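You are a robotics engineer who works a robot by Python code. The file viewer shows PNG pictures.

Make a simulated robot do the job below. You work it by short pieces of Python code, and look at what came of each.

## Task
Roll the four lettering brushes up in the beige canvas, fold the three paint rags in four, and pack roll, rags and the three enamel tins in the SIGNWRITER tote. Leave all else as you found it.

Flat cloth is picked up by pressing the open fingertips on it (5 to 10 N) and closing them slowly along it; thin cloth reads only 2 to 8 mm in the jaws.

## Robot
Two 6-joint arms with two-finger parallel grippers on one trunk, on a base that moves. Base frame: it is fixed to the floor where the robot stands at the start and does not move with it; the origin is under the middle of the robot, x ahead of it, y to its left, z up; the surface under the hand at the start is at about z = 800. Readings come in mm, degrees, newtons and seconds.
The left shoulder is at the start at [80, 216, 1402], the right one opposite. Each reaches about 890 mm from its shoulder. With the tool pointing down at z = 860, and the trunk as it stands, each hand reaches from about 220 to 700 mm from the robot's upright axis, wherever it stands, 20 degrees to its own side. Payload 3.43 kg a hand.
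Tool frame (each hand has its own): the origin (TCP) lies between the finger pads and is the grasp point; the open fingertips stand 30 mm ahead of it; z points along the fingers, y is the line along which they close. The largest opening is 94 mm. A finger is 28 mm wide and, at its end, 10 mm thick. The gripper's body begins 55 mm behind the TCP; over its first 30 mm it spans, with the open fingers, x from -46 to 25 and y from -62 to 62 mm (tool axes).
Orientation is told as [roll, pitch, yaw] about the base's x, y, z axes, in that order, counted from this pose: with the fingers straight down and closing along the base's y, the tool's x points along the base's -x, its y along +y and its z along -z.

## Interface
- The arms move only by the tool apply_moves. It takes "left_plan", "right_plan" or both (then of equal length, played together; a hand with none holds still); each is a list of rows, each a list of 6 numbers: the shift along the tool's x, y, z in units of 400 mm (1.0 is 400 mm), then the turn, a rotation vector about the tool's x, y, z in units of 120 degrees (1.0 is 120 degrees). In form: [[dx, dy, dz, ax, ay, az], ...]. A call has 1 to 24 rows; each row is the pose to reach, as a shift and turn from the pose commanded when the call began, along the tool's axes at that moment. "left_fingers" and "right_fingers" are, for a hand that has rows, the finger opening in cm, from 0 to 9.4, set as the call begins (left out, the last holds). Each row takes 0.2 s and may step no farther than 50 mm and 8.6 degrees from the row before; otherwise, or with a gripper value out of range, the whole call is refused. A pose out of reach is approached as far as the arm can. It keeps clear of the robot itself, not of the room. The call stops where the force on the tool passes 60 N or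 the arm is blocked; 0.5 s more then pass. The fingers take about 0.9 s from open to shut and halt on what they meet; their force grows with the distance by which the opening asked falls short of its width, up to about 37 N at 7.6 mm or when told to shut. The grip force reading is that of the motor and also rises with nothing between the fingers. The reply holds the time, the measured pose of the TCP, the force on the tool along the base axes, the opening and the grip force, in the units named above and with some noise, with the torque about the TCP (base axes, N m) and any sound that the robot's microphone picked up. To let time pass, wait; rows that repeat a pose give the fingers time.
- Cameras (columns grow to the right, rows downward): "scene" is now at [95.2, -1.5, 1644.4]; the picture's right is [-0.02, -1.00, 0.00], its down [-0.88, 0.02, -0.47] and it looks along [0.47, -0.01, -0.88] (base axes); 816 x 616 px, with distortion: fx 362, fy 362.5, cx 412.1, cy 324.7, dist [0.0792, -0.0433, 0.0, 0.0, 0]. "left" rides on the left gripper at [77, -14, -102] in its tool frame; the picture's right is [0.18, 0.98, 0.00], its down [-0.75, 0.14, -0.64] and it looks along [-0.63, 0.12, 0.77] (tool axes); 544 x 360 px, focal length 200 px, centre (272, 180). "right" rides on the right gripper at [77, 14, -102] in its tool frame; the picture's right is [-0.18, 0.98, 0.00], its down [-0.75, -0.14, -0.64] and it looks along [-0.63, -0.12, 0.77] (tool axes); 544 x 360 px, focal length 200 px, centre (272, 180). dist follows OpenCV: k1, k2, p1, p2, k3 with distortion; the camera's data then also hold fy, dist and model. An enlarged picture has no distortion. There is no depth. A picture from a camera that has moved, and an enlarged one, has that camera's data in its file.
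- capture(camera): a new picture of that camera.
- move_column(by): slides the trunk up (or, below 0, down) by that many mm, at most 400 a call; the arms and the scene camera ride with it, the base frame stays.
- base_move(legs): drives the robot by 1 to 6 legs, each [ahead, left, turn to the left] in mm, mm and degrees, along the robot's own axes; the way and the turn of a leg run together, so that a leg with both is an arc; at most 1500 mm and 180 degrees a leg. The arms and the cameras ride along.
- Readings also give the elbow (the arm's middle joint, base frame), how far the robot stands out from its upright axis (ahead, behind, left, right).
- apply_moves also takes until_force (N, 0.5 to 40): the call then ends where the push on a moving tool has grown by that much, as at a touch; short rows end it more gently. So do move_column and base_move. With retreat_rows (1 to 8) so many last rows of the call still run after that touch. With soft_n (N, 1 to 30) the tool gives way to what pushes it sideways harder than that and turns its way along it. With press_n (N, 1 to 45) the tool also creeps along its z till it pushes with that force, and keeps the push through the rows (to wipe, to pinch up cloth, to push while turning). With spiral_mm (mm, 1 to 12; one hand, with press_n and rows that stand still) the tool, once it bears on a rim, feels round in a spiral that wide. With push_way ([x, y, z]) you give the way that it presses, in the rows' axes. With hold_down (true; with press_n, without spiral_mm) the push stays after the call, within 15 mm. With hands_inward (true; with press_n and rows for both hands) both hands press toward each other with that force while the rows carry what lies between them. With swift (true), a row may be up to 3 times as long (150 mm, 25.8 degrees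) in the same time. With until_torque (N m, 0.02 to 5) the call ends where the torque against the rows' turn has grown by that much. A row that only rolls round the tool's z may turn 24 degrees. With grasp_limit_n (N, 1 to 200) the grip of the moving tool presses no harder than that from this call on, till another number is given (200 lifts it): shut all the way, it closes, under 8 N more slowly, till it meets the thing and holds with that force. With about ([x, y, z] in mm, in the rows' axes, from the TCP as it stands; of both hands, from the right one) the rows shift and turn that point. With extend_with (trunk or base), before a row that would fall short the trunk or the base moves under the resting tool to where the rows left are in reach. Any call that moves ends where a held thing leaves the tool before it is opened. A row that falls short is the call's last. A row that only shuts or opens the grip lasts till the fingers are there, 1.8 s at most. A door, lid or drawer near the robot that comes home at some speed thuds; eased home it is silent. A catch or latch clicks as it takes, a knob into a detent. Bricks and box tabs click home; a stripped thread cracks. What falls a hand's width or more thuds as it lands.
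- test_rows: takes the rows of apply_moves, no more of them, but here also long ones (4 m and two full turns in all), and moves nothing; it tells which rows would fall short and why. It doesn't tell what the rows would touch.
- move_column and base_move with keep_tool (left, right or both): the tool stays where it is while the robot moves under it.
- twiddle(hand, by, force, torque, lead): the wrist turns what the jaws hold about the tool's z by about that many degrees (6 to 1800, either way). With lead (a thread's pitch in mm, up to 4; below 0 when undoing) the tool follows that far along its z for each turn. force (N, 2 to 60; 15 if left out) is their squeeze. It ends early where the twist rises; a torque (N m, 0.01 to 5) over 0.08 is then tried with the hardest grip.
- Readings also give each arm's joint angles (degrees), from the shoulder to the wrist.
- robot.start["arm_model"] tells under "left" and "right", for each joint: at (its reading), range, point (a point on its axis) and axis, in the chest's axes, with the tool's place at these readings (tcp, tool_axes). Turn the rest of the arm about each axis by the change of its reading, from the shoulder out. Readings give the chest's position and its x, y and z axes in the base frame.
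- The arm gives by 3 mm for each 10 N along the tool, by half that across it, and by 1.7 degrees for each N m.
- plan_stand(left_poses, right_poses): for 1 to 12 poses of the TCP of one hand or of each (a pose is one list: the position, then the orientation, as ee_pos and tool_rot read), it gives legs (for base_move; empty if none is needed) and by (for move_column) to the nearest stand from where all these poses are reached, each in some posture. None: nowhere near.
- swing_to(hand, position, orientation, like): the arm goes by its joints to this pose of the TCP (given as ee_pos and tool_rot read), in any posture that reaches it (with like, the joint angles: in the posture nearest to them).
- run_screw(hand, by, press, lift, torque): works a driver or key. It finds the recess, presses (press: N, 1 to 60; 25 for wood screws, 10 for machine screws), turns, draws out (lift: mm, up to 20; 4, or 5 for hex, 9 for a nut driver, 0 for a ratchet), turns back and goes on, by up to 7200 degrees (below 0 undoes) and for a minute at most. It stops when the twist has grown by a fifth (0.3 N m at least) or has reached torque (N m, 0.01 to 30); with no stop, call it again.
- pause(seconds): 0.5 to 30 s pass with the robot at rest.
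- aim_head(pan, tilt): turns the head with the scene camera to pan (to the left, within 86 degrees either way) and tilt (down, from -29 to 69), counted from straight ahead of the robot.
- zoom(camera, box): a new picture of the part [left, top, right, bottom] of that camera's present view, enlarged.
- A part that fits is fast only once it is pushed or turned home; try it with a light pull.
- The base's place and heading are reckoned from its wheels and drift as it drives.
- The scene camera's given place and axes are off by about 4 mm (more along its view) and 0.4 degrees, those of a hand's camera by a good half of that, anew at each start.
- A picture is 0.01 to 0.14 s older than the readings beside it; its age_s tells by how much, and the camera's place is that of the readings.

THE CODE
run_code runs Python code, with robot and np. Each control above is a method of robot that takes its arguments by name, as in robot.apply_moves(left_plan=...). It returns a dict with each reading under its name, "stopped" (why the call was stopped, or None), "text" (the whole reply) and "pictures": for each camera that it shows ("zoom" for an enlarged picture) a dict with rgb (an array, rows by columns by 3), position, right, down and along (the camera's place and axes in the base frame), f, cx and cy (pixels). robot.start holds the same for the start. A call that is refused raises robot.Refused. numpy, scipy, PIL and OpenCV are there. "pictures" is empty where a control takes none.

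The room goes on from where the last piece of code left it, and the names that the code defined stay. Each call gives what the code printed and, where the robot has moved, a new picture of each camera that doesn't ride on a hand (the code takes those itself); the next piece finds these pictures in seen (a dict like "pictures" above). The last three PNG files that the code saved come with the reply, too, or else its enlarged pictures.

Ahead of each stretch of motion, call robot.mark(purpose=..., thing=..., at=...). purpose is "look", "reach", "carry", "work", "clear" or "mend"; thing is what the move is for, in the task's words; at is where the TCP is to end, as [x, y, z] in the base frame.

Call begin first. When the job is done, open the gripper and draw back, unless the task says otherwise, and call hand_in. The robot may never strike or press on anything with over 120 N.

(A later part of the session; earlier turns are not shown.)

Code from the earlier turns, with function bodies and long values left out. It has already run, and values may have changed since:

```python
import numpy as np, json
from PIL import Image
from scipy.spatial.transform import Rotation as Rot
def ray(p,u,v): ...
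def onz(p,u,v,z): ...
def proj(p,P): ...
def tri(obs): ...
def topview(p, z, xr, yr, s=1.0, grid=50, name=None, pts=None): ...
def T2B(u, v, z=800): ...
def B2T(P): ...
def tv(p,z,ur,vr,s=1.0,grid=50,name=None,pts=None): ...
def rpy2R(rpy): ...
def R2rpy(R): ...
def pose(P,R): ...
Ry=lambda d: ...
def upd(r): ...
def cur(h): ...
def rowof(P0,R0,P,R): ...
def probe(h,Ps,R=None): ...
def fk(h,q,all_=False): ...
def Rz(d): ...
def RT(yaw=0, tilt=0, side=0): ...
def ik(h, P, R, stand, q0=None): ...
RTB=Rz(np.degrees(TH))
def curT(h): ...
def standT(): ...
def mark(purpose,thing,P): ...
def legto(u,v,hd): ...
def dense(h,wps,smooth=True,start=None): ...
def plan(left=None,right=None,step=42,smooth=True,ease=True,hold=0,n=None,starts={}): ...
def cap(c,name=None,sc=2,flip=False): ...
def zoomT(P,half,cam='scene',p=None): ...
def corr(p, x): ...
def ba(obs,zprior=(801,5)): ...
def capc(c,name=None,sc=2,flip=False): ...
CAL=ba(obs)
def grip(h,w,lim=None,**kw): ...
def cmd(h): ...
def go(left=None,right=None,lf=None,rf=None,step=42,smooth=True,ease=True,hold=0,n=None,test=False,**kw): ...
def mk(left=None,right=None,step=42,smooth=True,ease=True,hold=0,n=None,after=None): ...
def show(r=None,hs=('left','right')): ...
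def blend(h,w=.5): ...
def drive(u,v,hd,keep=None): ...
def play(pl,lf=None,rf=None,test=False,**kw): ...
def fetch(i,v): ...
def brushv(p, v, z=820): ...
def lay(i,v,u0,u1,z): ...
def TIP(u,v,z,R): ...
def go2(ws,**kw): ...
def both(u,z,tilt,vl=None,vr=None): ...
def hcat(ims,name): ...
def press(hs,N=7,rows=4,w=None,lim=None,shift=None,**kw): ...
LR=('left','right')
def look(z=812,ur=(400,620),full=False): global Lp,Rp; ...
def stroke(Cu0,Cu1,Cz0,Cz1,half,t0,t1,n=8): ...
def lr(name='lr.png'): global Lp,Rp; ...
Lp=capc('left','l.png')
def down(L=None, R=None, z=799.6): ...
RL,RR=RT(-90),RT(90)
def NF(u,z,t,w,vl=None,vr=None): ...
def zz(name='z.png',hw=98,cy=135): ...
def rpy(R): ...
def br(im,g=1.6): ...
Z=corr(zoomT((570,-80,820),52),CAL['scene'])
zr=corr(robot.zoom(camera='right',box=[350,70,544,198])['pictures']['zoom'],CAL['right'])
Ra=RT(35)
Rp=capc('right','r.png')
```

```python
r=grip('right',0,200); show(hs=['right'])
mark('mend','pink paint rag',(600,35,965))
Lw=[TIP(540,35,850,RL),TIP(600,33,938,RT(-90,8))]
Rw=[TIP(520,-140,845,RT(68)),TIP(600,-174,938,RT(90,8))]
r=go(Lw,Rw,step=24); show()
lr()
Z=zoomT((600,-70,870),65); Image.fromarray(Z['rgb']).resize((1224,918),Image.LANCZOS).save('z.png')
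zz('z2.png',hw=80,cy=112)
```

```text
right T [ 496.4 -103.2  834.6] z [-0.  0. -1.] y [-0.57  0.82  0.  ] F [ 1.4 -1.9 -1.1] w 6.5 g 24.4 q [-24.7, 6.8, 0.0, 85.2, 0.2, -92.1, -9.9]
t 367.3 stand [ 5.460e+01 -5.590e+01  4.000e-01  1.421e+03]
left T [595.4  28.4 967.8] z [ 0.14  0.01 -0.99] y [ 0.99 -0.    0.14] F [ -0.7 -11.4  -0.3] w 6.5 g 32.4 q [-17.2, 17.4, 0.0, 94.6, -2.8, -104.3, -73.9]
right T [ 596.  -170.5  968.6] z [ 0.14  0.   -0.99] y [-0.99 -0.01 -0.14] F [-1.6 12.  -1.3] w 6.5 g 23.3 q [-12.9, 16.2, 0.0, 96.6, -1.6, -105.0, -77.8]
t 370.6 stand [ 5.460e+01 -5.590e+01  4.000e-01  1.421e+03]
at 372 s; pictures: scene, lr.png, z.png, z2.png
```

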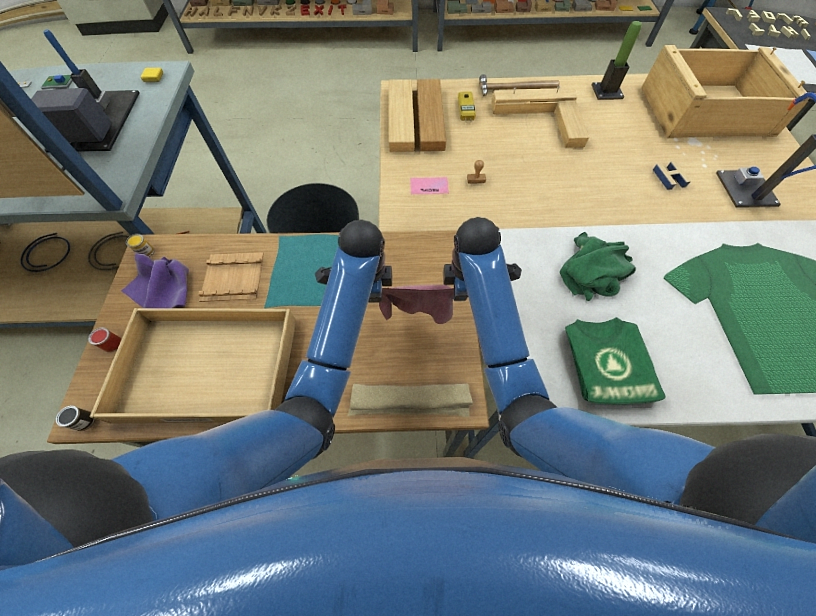

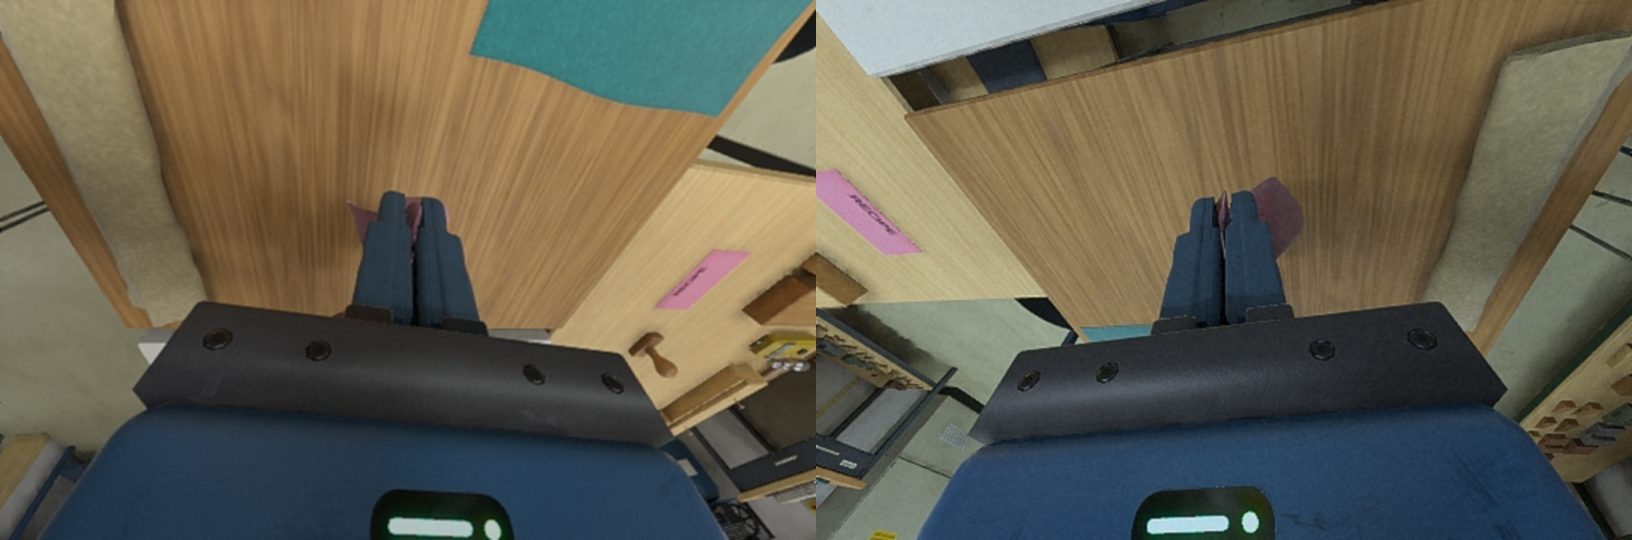

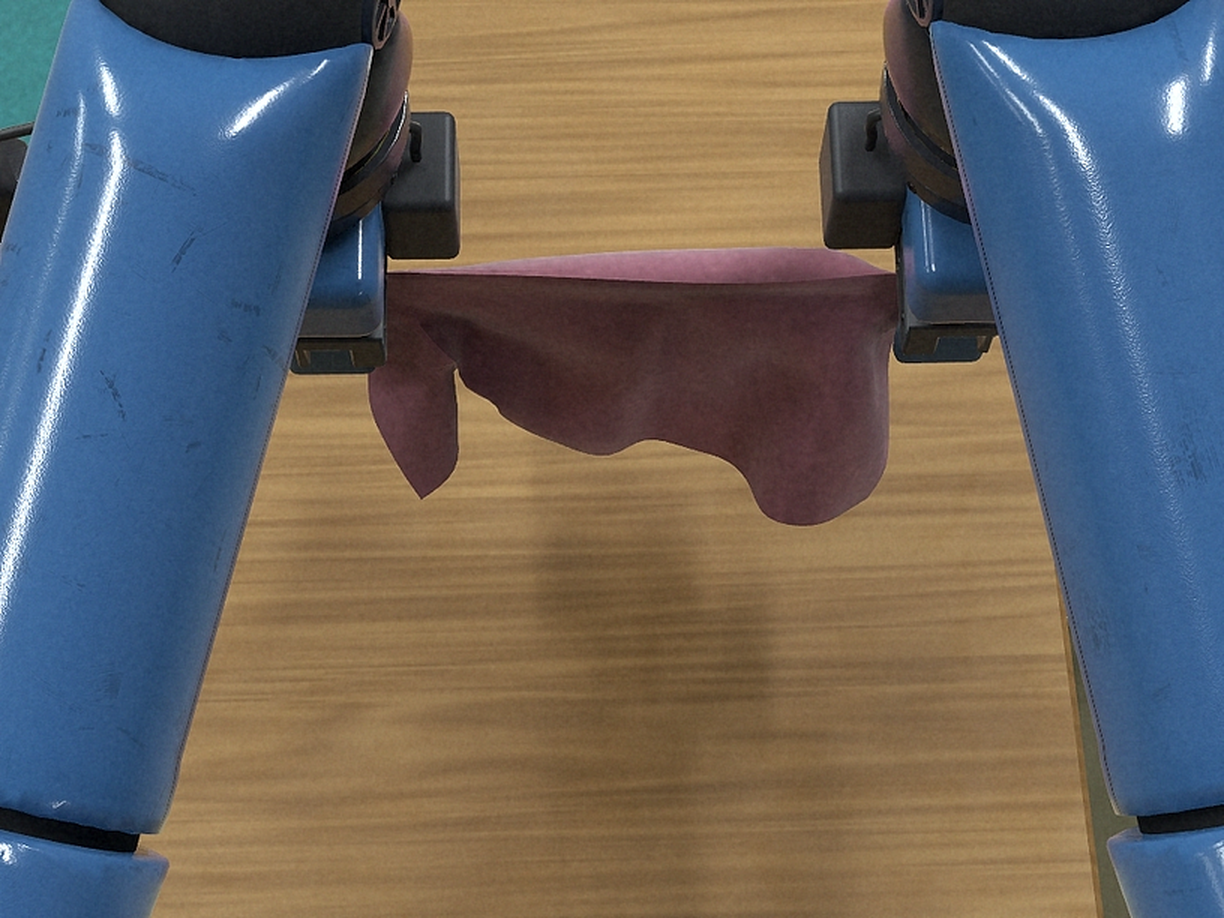

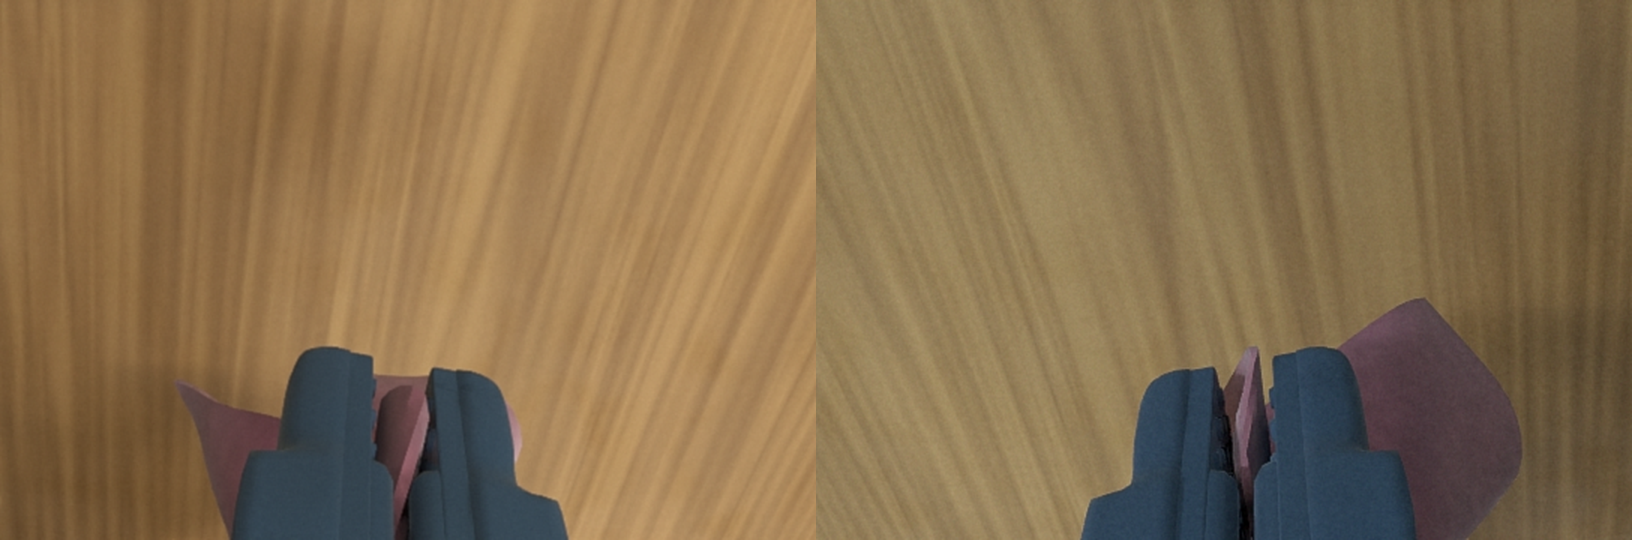

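```python
def RH(h,tilt=0,lean=0,turn=0):
    # cameras outward; tilt>0 fingers away from the robot; lean>0 fingers point outward; turn rotates the whole pair about z
    return Rz(turn)@RT(-90 if h=='left' else 90,tilt)@Rot.from_euler('y',lean,degrees=True).as_matrix()
def pair(u,v,z,sp,tilt=0,lean=0,turn=0):
    e=Rz(turn)@np.array([0,1.,0])*sp/2
    return TIP(u+e[0],v+e[1],z,RH('left',tilt,lean,turn)),TIP(u-e[0],v-e[1],z,RH('right',tilt,lean,turn))
ws=[pair(640,-70,930,198,10,7),pair(622,-70,895,200,18,8),pair(580,-70,858,200,30,8),pair(545,-70,832,200,40,8),pair(520,-70,820,200,42,8)]
for l in (8,11):
    go2([pair(640,-70,930,198,10,l),pair(580,-70,858,200,30,l),pair(520,-70,820,200,42,l)],test=True)
```

```text
test 7 every row is in reach
test 8 every row is in reach
at 372 s; pictures: scene
```

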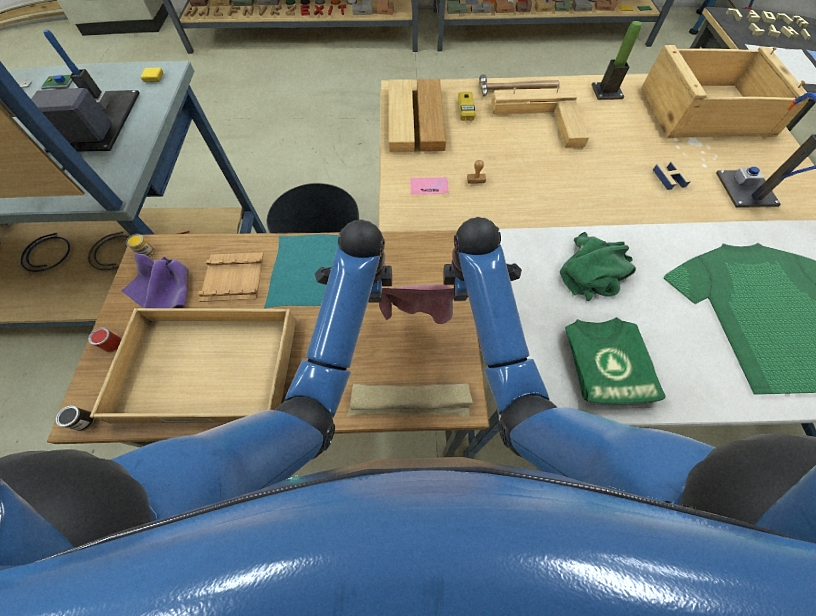

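```python
import io,contextlib
def tst(ws,**k):
    with contextlib.redirect_stdout(io.StringIO()) as f: o=go2(ws,test=True,**k)
    return o['text'][:230].replace('\n',' | ')
for sp,l in ((100,-6),(90,-8),(80,-10),(70,-12),(60,-15),(50,-15)):
    print('close',sp,l,tst([pair(600,-70,930,160,5,l),pair(600,-70,802,sp,0,l)]))
for turn in (-90,-60,-45,45,60,90):
    print('lay',turn,tst([pair(600,-70,930,215,5,0,turn/2),pair(600,-70,925,215,10,0,turn),pair(600,-70,822,215,42,0,turn)]))
    print('pinch',turn,tst([pair(600,-70,900,160,0,-12,turn/2),pair(600,-70,880,100,0,-12,turn),pair(600,-70,802,72,0,-12,turn)]))
```

```text
close 100 -6 every row is in reach
close 90 -8 every row is in reach
close 80 -10 every row is in reach
close 70 -12 every row is in reach
close 60 -15 every row is in reach
close 50 -15 every row is in reach
lay -90 left hand would fall short: row 15, 16, 17 (row 15: joint 6 at its end (1 is at the shoulder); short by 19.0 mm and 5.0 degrees; the last pose is in reach with the trunk moved by -200.0 mm; with extend_with the robot looks for a p
pinch -90 left hand would fall short: row 13, 14, 15 (row 13: the arm is stretched; short by 5.0 mm and 1.0 degrees; the last pose is in reach with the trunk moved by -100.0 mm; with extend_with the robot looks for a place from which the ro
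lay -60 every row is in reach
pinch -60 left hand would fall short: row 11 (row 11: the arm is stretched; short by 14.0 mm and 0.0 degrees; the last pose is in reach with the trunk moved by -150.0 mm; with extend_with the robot looks for a place from which the rows are 
lay -45 every row is in reach
pinch -45 every row is in reach
lay 45 every row is in reach
pinch 45 every row is in reach
lay 60 every row is in reach
pinch 60 every row is in reach
lay 90 left hand would fall short: row 11, 12, 13 (row 11: the arm would meet the other arm; short by 5.0 mm and 2.0 degrees; another posture of the arm reaches the last pose; with extend_with the robot looks for a place from which the r
pinch 90 right hand would fall short: row 13, 14, 15 (row 13: the arm would meet the other arm; short by 12.0 mm and 4.0 degrees; the last pose is in reach with the trunk moved by -150.0 mm; with extend_with the robot looks for a place fro
at 372 s; pictures: scene
```

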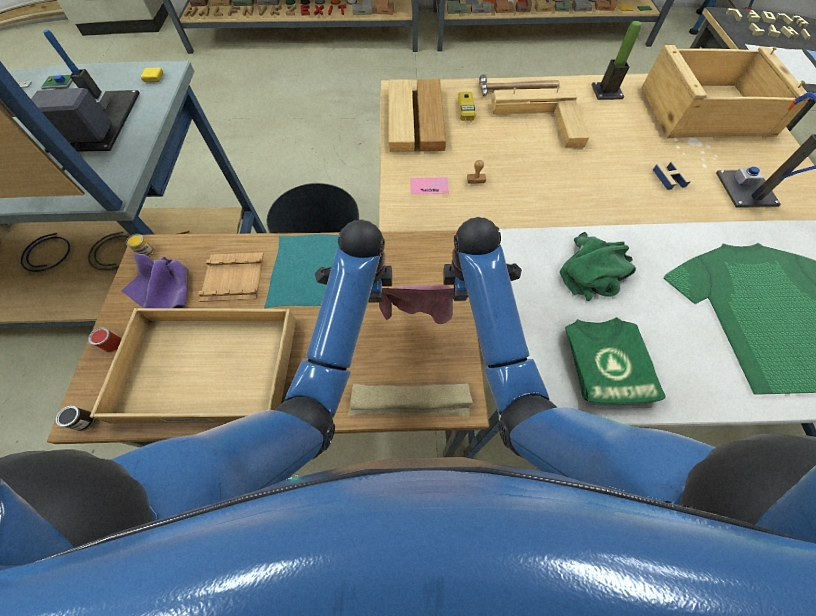

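```python
def lay_ws(end,turn,sp,lean=0,L=104,zend=822,tilt=42):
    d=Rz(turn)@np.array([1.,0,0]); out=[]
    for s,z,t in ((L+2,zend+L,8),(L*.85,zend+L*.78,17),(L*.51,zend+L*.42,30),(L*.2,zend+L*.125,tilt-2),(0,zend,tilt)):
        out.append(pair(end[0]+d[0]*s,end[1]+d[1]*s,z,sp,t,lean,turn))
    return out
def off_ws(end,turn,sp,lean=0,zend=822,tilt=42,back=0):
    d=Rz(turn)@np.array([1.,0,0])
    return [pair(end[0]+d[0]*s,end[1]+d[1]*s,z,sp,t,lean,turn) for s,z,t in ((-19-back,zend+8,tilt),(-34-back,zend+36,tilt-6))]
END=(575,-92)
ws=[pair(620,-42,940,199,8,6,25)]+lay_ws(END,50,200,7,L=110)
print(tst(ws+off_ws(END,50,200,7)))
mark('work','pink paint rag',(480,-40,845))
r=go2(ws[:2],step=26); show()
Z=zoomT((640,-10,870),65); Image.fromarray(Z['rgb']).resize((1224,918),Image.LANCZOS).save('z.png')
lr()
```

```text
every row is in reach
left T [570.3  51.9 961.7] z [ 0.    0.19 -0.98] y [0.64 0.76 0.15] F [-0.8  0.7  1.7] w 6.5 g 32.3 q [-18.8, 18.3, 0.0, 91.8, -11.4, -113.3, -25.3]
right T [718.6 -70.3 961.5] z [ 0.18  0.02 -0.98] y [-0.64 -0.76 -0.13] F [-1.4  0.2 -0.4] w 6.5 g 23.6 q [-19.6, 39.8, 0.0, 56.3, -2.3, -85.9, -119.6]
t 374.6 stand [ 5.460e+01 -5.590e+01  4.000e-01  1.421e+03]
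at 376 s; pictures: scene, z.png, lr.png
```

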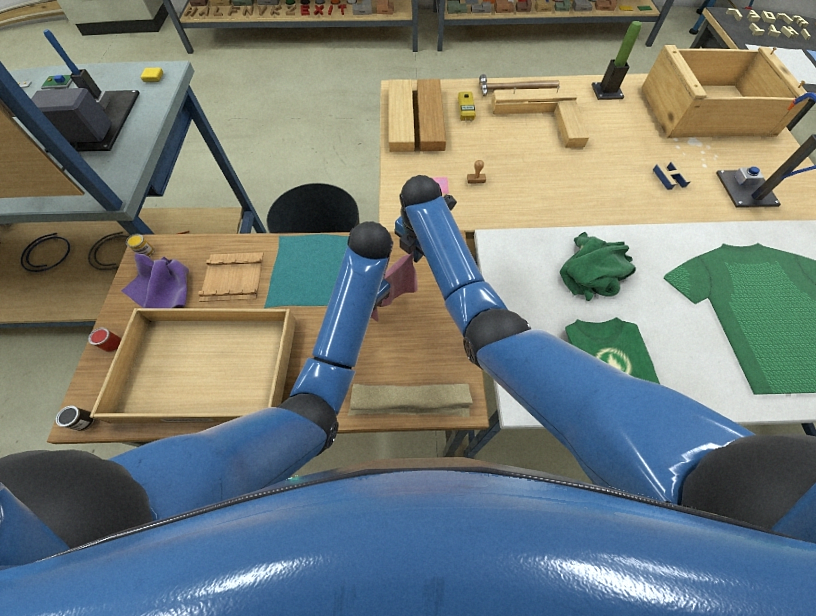

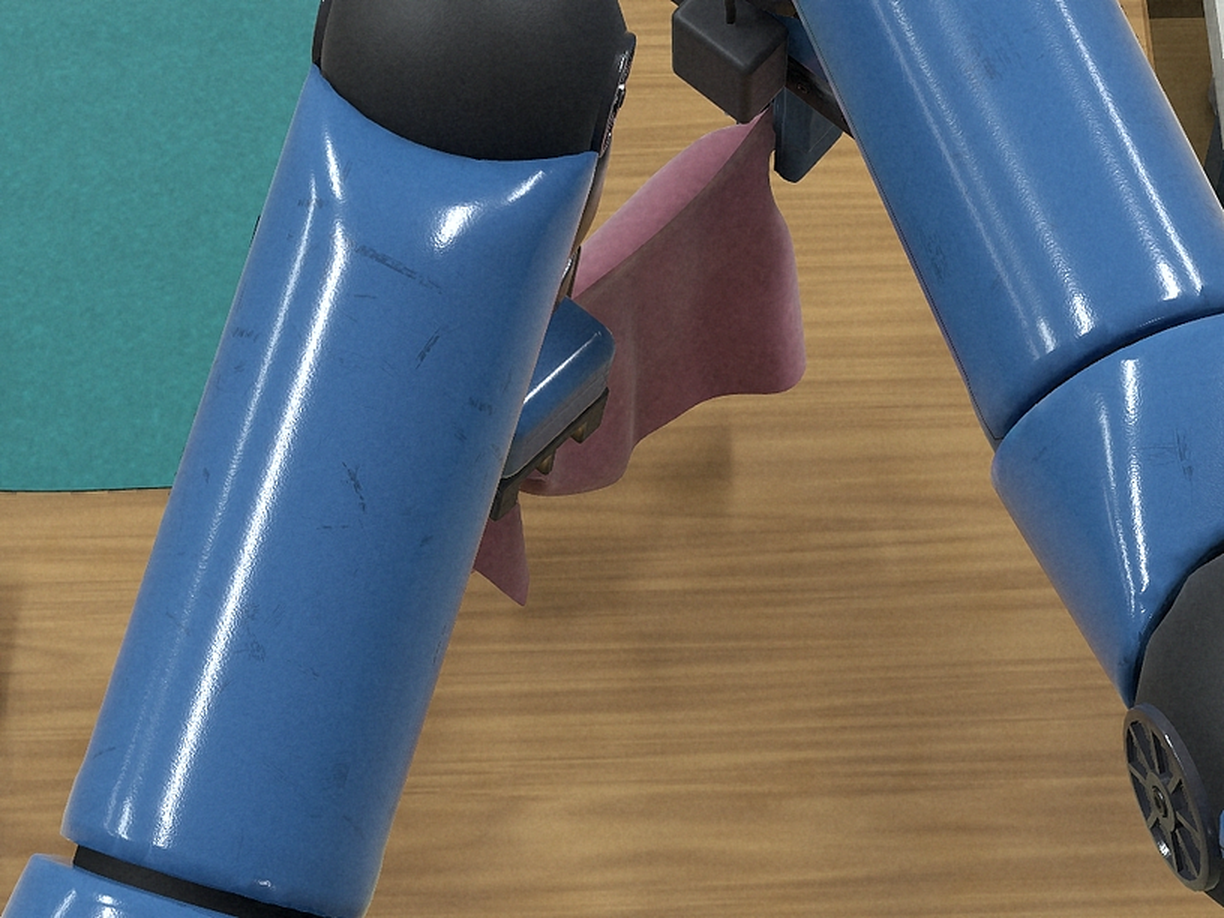

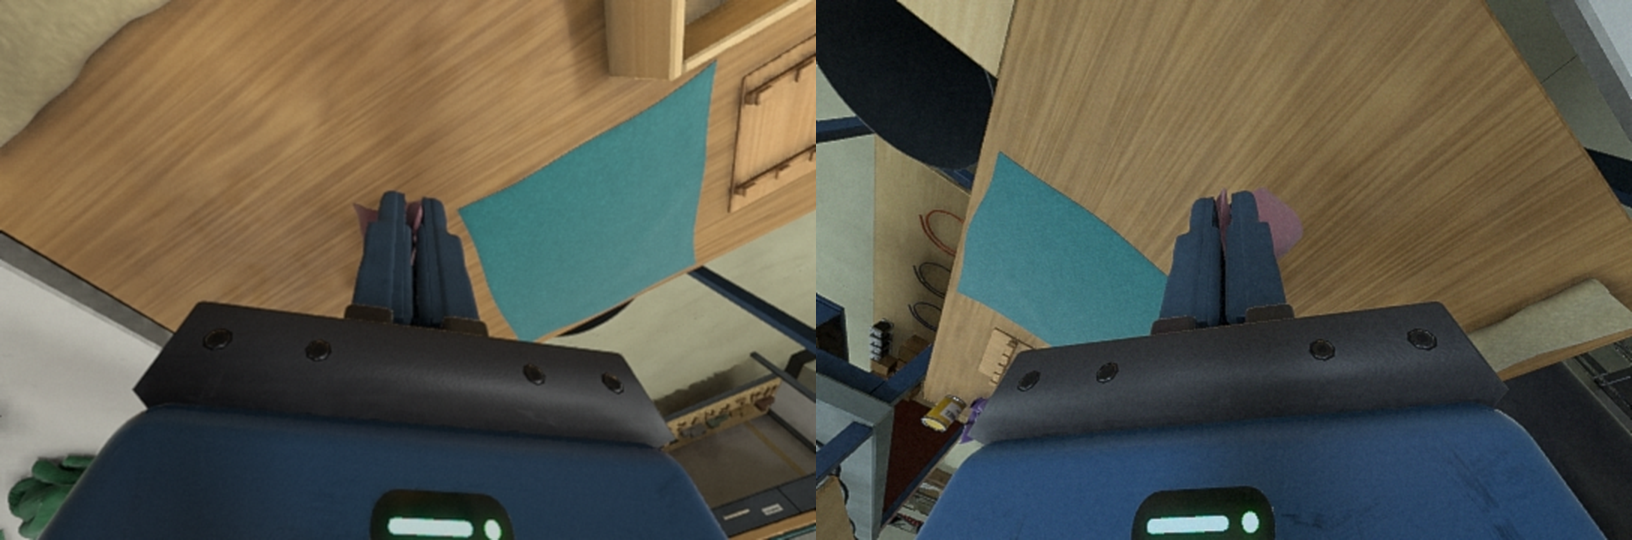

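```python
r=go2(ws[2:],step=22); show()
Z=zoomT((600,-60,820),70); Image.fromarray(Z['rgb']).save('z2.png')
mark('clear','pink paint rag',(460,-70,880))
r=go([cmd('left')],[cmd('right')],lf=26,rf=26,n=1,hold=1,grasp_limit_n=200)
r=go2(off_ws(END,50,200,7,back=10),step=16,ease=False); show(); lr()
Z=corr(zoomT((590,-60,810),75),CAL['scene']); tv(Z,804,(430,760),(-230,110),2.5,25,'top.png')
```

```text
left T [488.4 -45.5 843.9] z [ 0.33  0.59 -0.74] y [0.48 0.57 0.67] F [-0.4  0.5  3.6] w 6.5 g 33.1 q [-48.9, 14.2, 0.0, 67.3, -39.9, -96.3, 12.3]
right T [ 635.6 -169.9  844. ] z [ 0.53  0.43 -0.73] y [-0.47 -0.57 -0.67] F [-1.   0.9  0.2] w 6.5 g 24.3 q [-1.7, 7.0, 0.0, 76.7, 31.8, -52.0, -148.2]
t 381.9 stand [ 5.460e+01 -5.590e+01  4.000e-01  1.421e+03]
left T [460.8 -76.9 882.4] z [ 0.28  0.53 -0.8 ] y [0.52 0.62 0.59] F [-1.3  1.3  2.6] w 26.6 g 0.1 q [-52.2, 13.1, 0.0, 78.2, -34.5, -104.9, 9.2]
right T [ 609.3 -201.   882.6] z [ 0.47  0.37 -0.8 ] y [-0.52 -0.62 -0.59] F [-1.4  1.2 -0.5] w 26.4 g 0.0 q [0.9, 3.5, 0.0, 90.7, 24.0, -66.2, -142.6]
t 384.5 stand [ 5.460e+01 -5.590e+01  4.000e-01  1.421e+03]
at 384 s; pictures: scene, z2.png, lr.png, top.png
```

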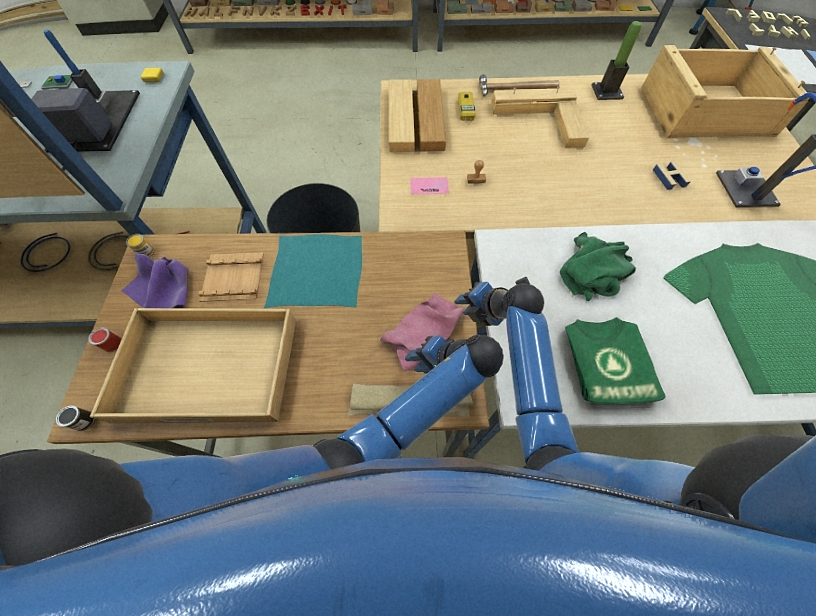

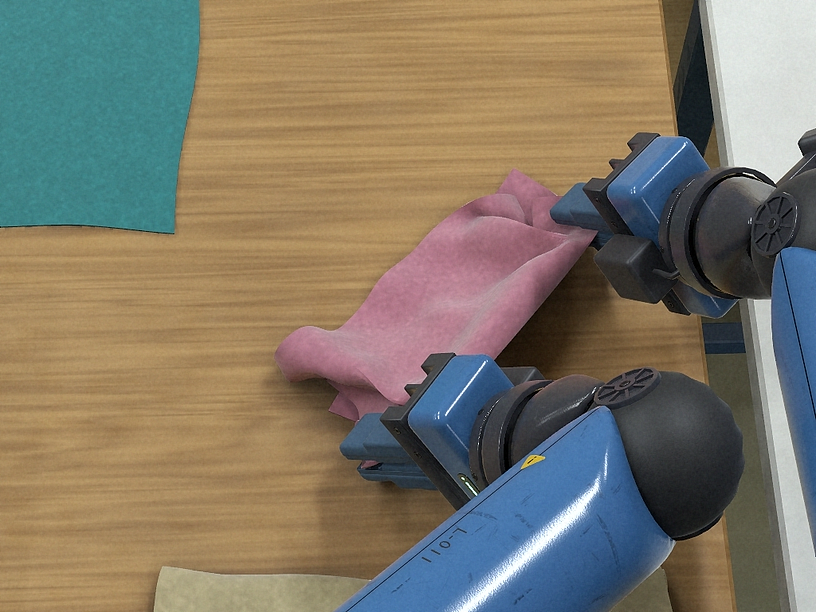

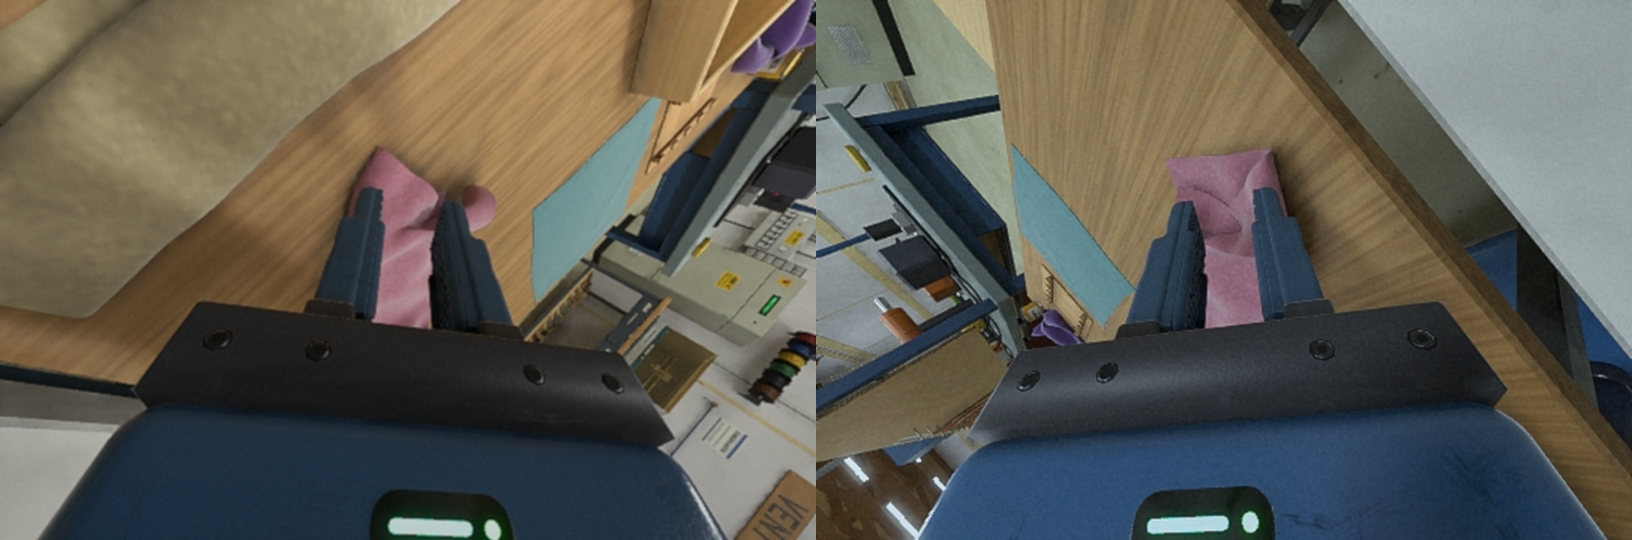

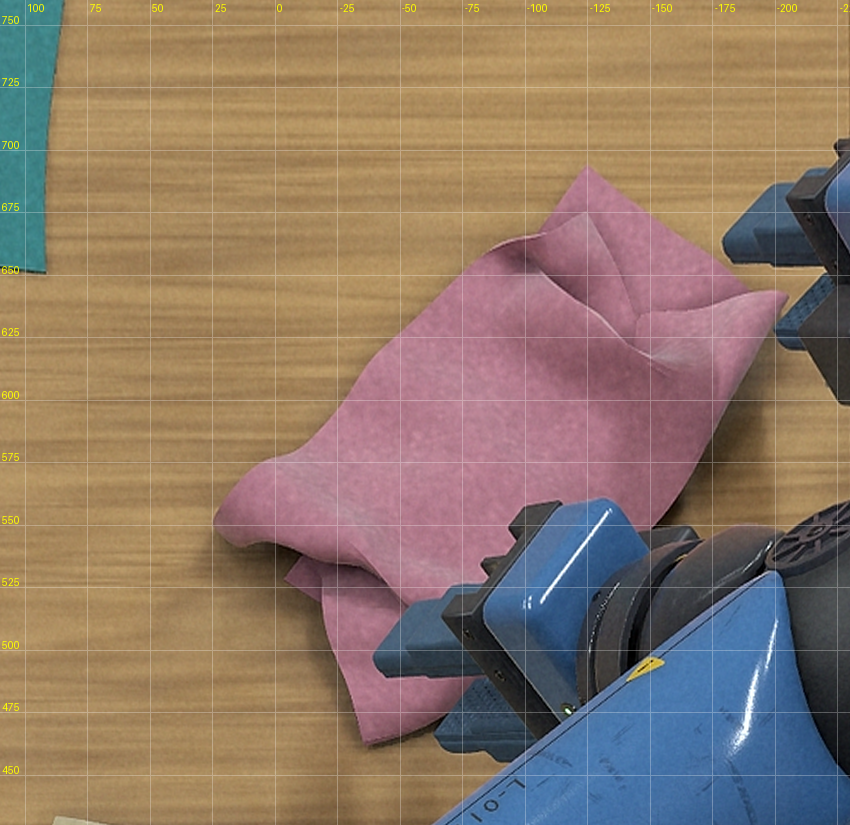

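```python
mark('mend','pink paint rag',(482,-44,880))
Lw=[TIP(482,-46,852,RH('left',0,0,32))]; Rw=[TIP(630,-187,852,RH('right',0,0,54))]
go(Lw,Rw,test=True)
r=go(Lw,Rw,lf=28,rf=28); show(); lr()
a=tv(Lp,806,(430,590),(-110,50),5,10); b=tv(Rp,806,(560,720),(-240,-80),5,10)
hcat([a,b],'top.png')
zz('z.png',hw=110,cy=140)
```

```text
test 7 every row is in reach
left T [482.5 -46.1 882.3] z [ 0. -0. -1.] y [0.85 0.53 0.  ] F [-0.4  0.6  2.4] w 26.6 g 0.0 q [-30.8, 7.7, 0.0, 92.7, -0.1, -100.2, -27.5]
right T [ 630.3 -186.8  881.4] z [-0. -0. -1.] y [-0.58 -0.81  0.01] F [-0.3 -0.3  0.1] w 26.4 g 0.0 q [-9.6, 24.4, 0.0, 68.7, -0.1, -93.3, -134.6]
t 386.3 stand [ 5.460e+01 -5.590e+01  4.000e-01  1.421e+03]
at 386 s; pictures: scene, lr.png, top.png, z.png
```

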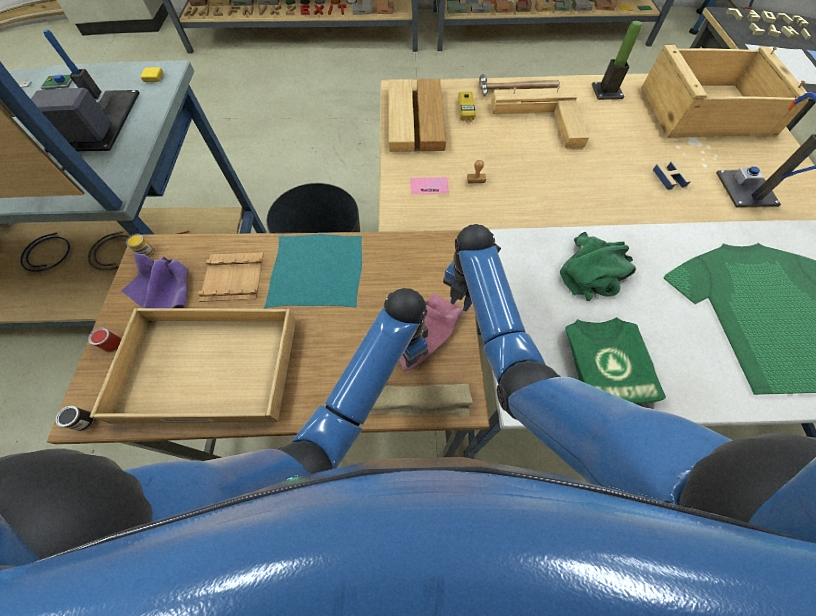

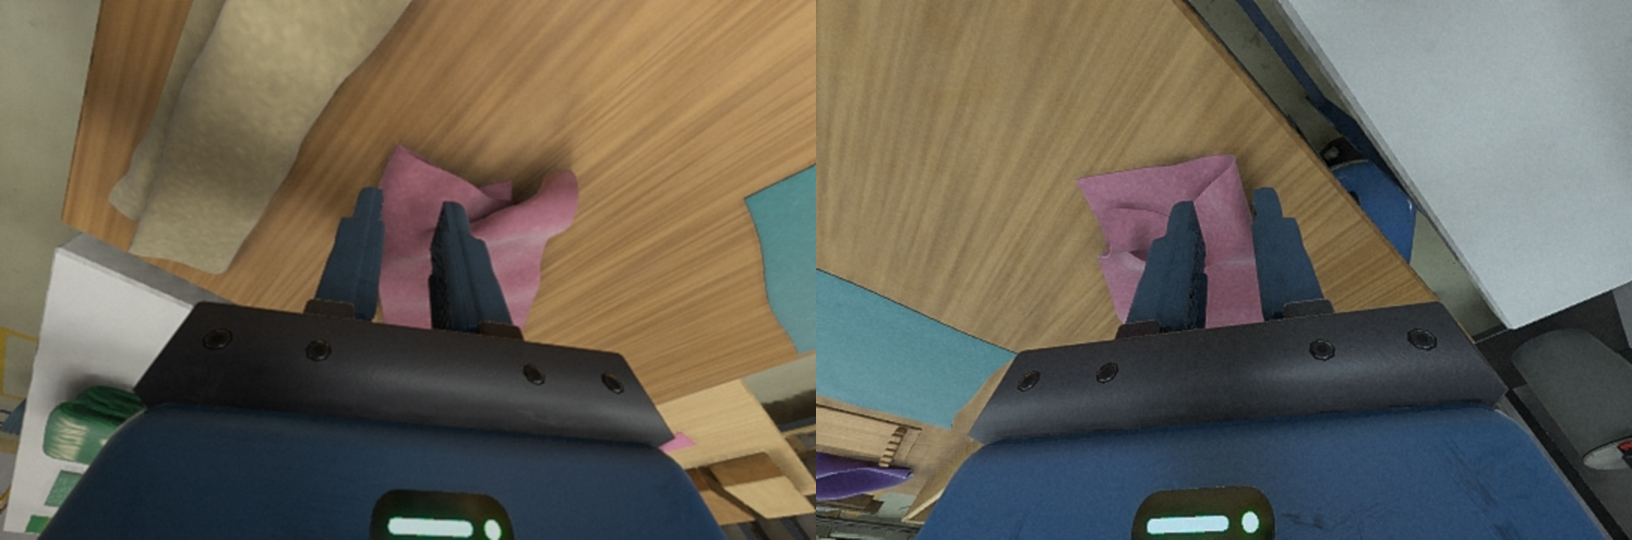

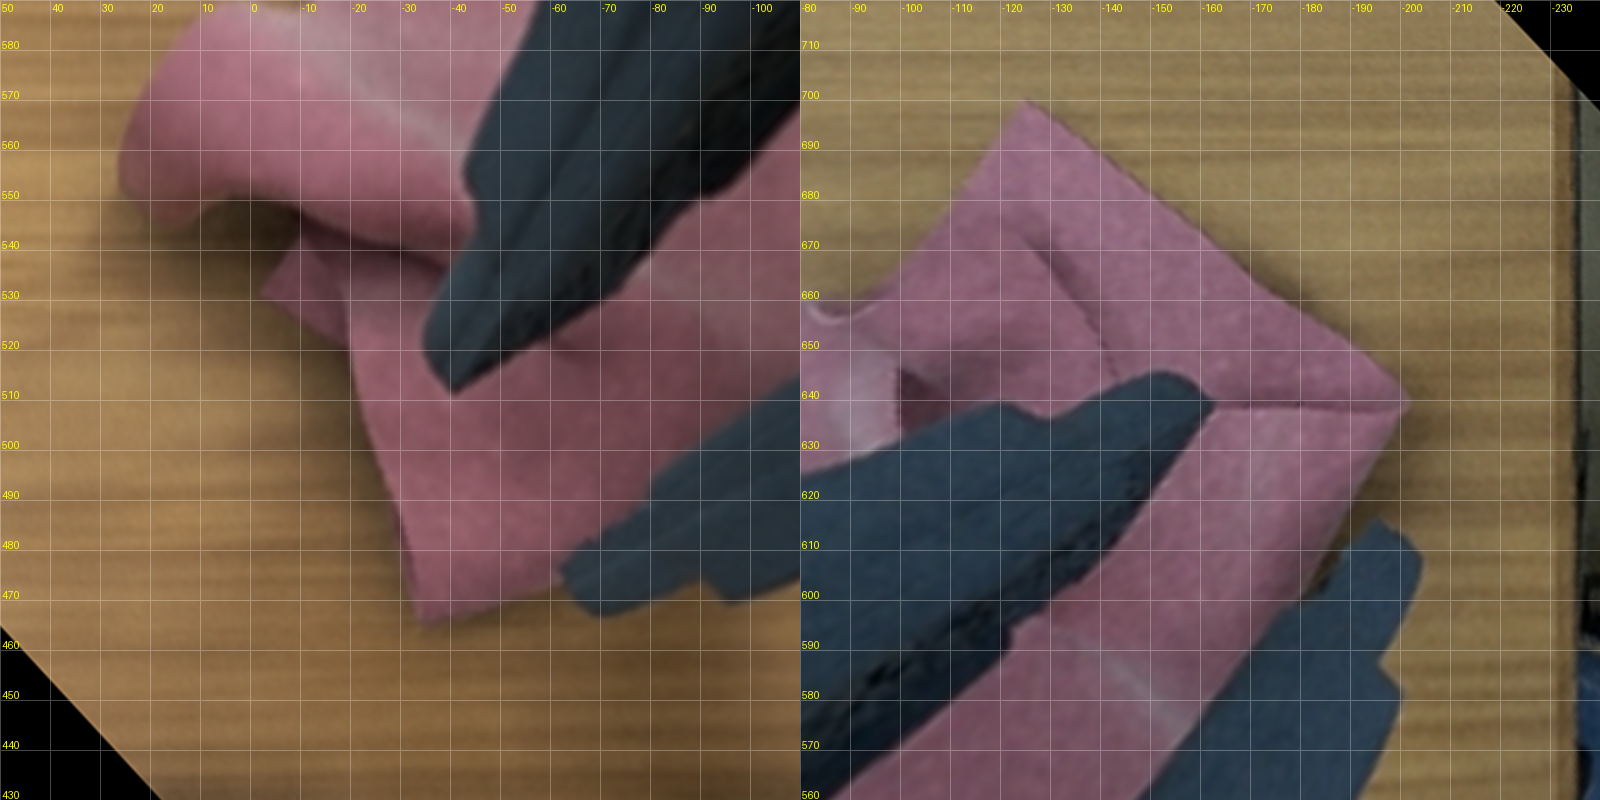

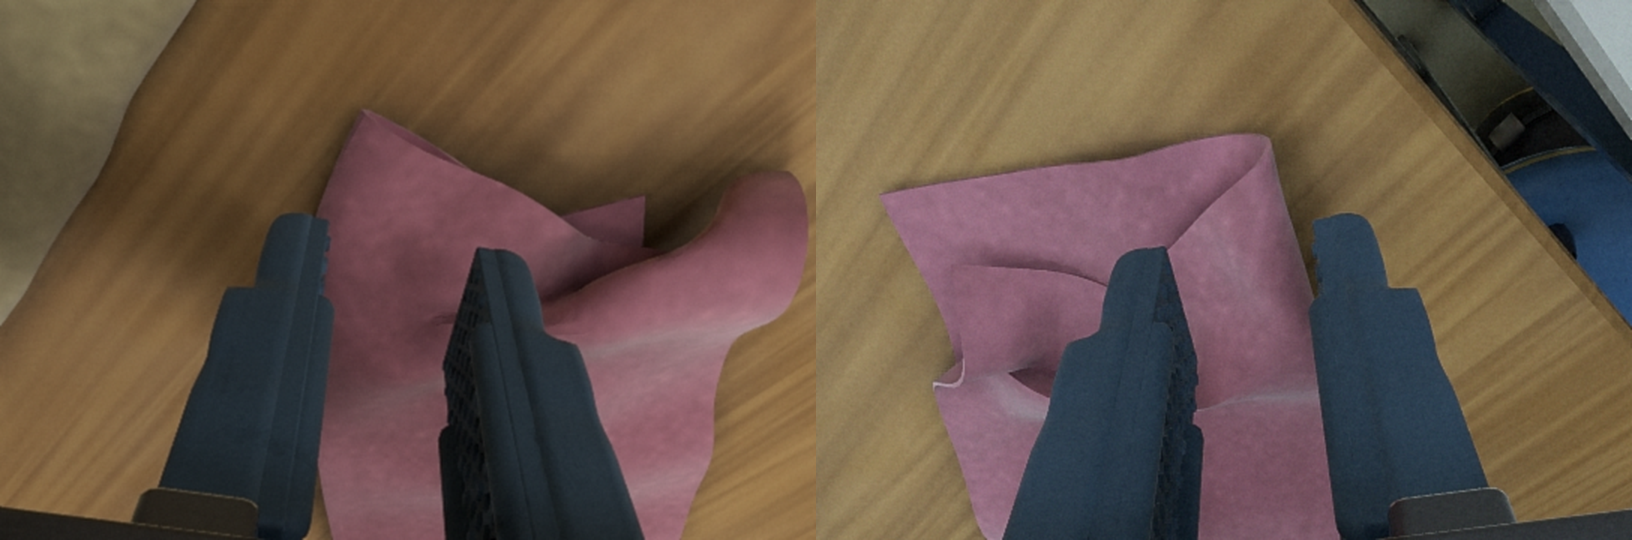

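```python
Zh=corr(zoomT((600,-70,870),65),CAL['scene'])
def handcam(h,P,R):
    Pb=RTB@np.array(P); Rb=RTB@R; s=-1 if h=='left' else 1
    p=dict(Lp if h=='left' else Rp)
    p['position']=Pb+Rb@np.array([77,14*s,-102.]); p['right']=Rb@np.array([-.18*s,.98,0]); p['down']=Rb@np.array([-.75,-.14*s,-.64]); p['along']=Rb@np.array([-.63,-.12*s,.77]); return p
pl=handcam('left',(595.4,28.4,967.8),RT(-90,8)); pr=handcam('right',(596,-170.5,968.6),RT(90,8))
def tri2(a,b):
    (o1,d1),(o2,d2)=a,b; d1=d1/np.linalg.norm(d1); d2=d2/np.linalg.norm(d2)
    t=np.linalg.lstsq(np.stack([d1,-d2],1),o2-o1,rcond=None)[0]; p1=o1+d1*t[0]; p2=o2+d2*t[1]
    return B2T((p1+p2)/2).round(1),round(float(np.linalg.norm(p1-p2)),1)
print(tri2(ray(Zh,420/1.5,497/1.5),ray(pl,347/1.5,200/1.5)))
print(tri2(ray(Zh,868/1.5,497/1.5),ray(pr,(1275-816)/1.5,176/1.5)))
Z=corr(zoomT((560,-60,810),50),CAL['scene']); Image.fromarray(Z['rgb']).resize((1224,918),Image.LANCZOS).save('z.png')
z=robot.zoom(camera='left',box=[250,85,400,185])['pictures']['zoom']; br(z['rgb'],1.3).resize((1088,720),Image.LANCZOS).save('z2.png')
```

```text
(array([571.1,   3.6, 875.6]), 0.9)
(array([ 577.6, -155.8,  857.3]), 0.3)
at 386 s; pictures: z.png, z2.png
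```

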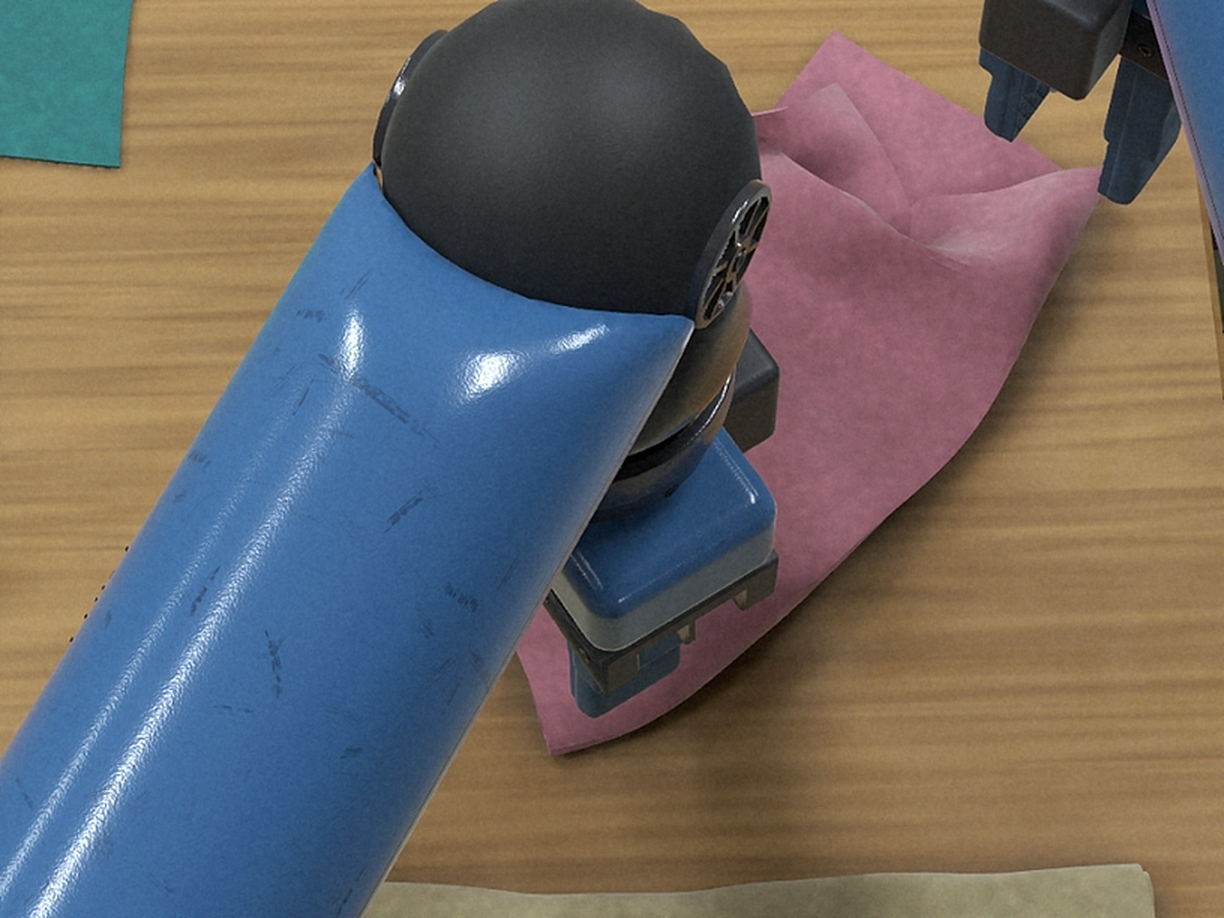

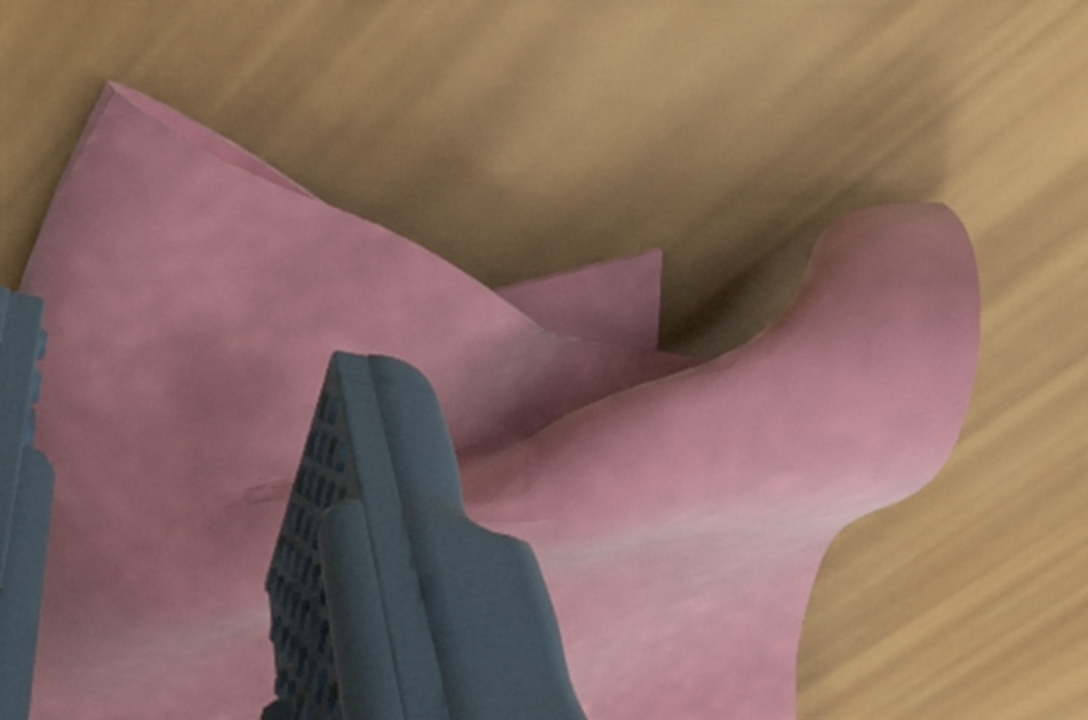

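```python
Ra,Rb=RH('left',0,0,15),RH('right',0,0,76)
mark('mend','pink paint rag',(500,-42,834))
Lw=[TIP(499,-43,832,Ra),TIP(500,-42.5,815,Ra),TIP(500,-42.5,803.3,Ra)]; Rw=[TIP(622,-177,832,Rb),TIP(622,-176,815,Rb),TIP(622,-176,803.3,Rb)]
go(Lw,Rw,test=True)
r=go(Lw,Rw,lf=50,rf=44,step=14); show(); zz('z.png',hw=110,cy=140)
r=grip(LR,14,7); show(); zz('z2.png',hw=110,cy=140)
```

```text
test 5 every row is in reach
left T [500.4 -42.7 834.2] z [ 0.  0. -1.] y [0.97 0.26 0.  ] F [-0.1  0.5  3.4] w 49.6 g 0.0 q [-29.1, 10.3, 0.0, 80.6, 0.0, -90.9, -46.1]
right T [ 621.5 -175.6  833.6] z [ 0.  0. -1.] y [-0.24 -0.97 -0.  ] F [-0.  -1.3 -0.7] w 44.5 g 0.6 q [-10.9, 24.3, 0.0, 60.2, 0.2, -84.3, -155.0]
t 389.1 stand [ 5.450e+01 -5.590e+01  4.000e-01  1.421e+03]
left T [500.6 -42.9 834.1] z [ 0.  0. -1.] y [0.97 0.26 0.01] F [-0.5 -0.1  5.7] w 13.9 g 0.5 q [-29.2, 10.1, 0.0, 80.9, -0.3, -90.8, -46.1]
right T [ 621.8 -175.7  833.8] z [ 0.  0. -1.] y [-0.24 -0.97 -0.  ] F [-0.3 -0.9 -0.8] w 13.9 g 0.4 q [-10.9, 24.3, 0.0, 60.3, 0.1, -84.4, -154.9]
t 392.0 stand [ 5.460e+01 -5.590e+01  4.000e-01  1.421e+03]
at 392 s; pictures: scene, z.png, z2.png
```

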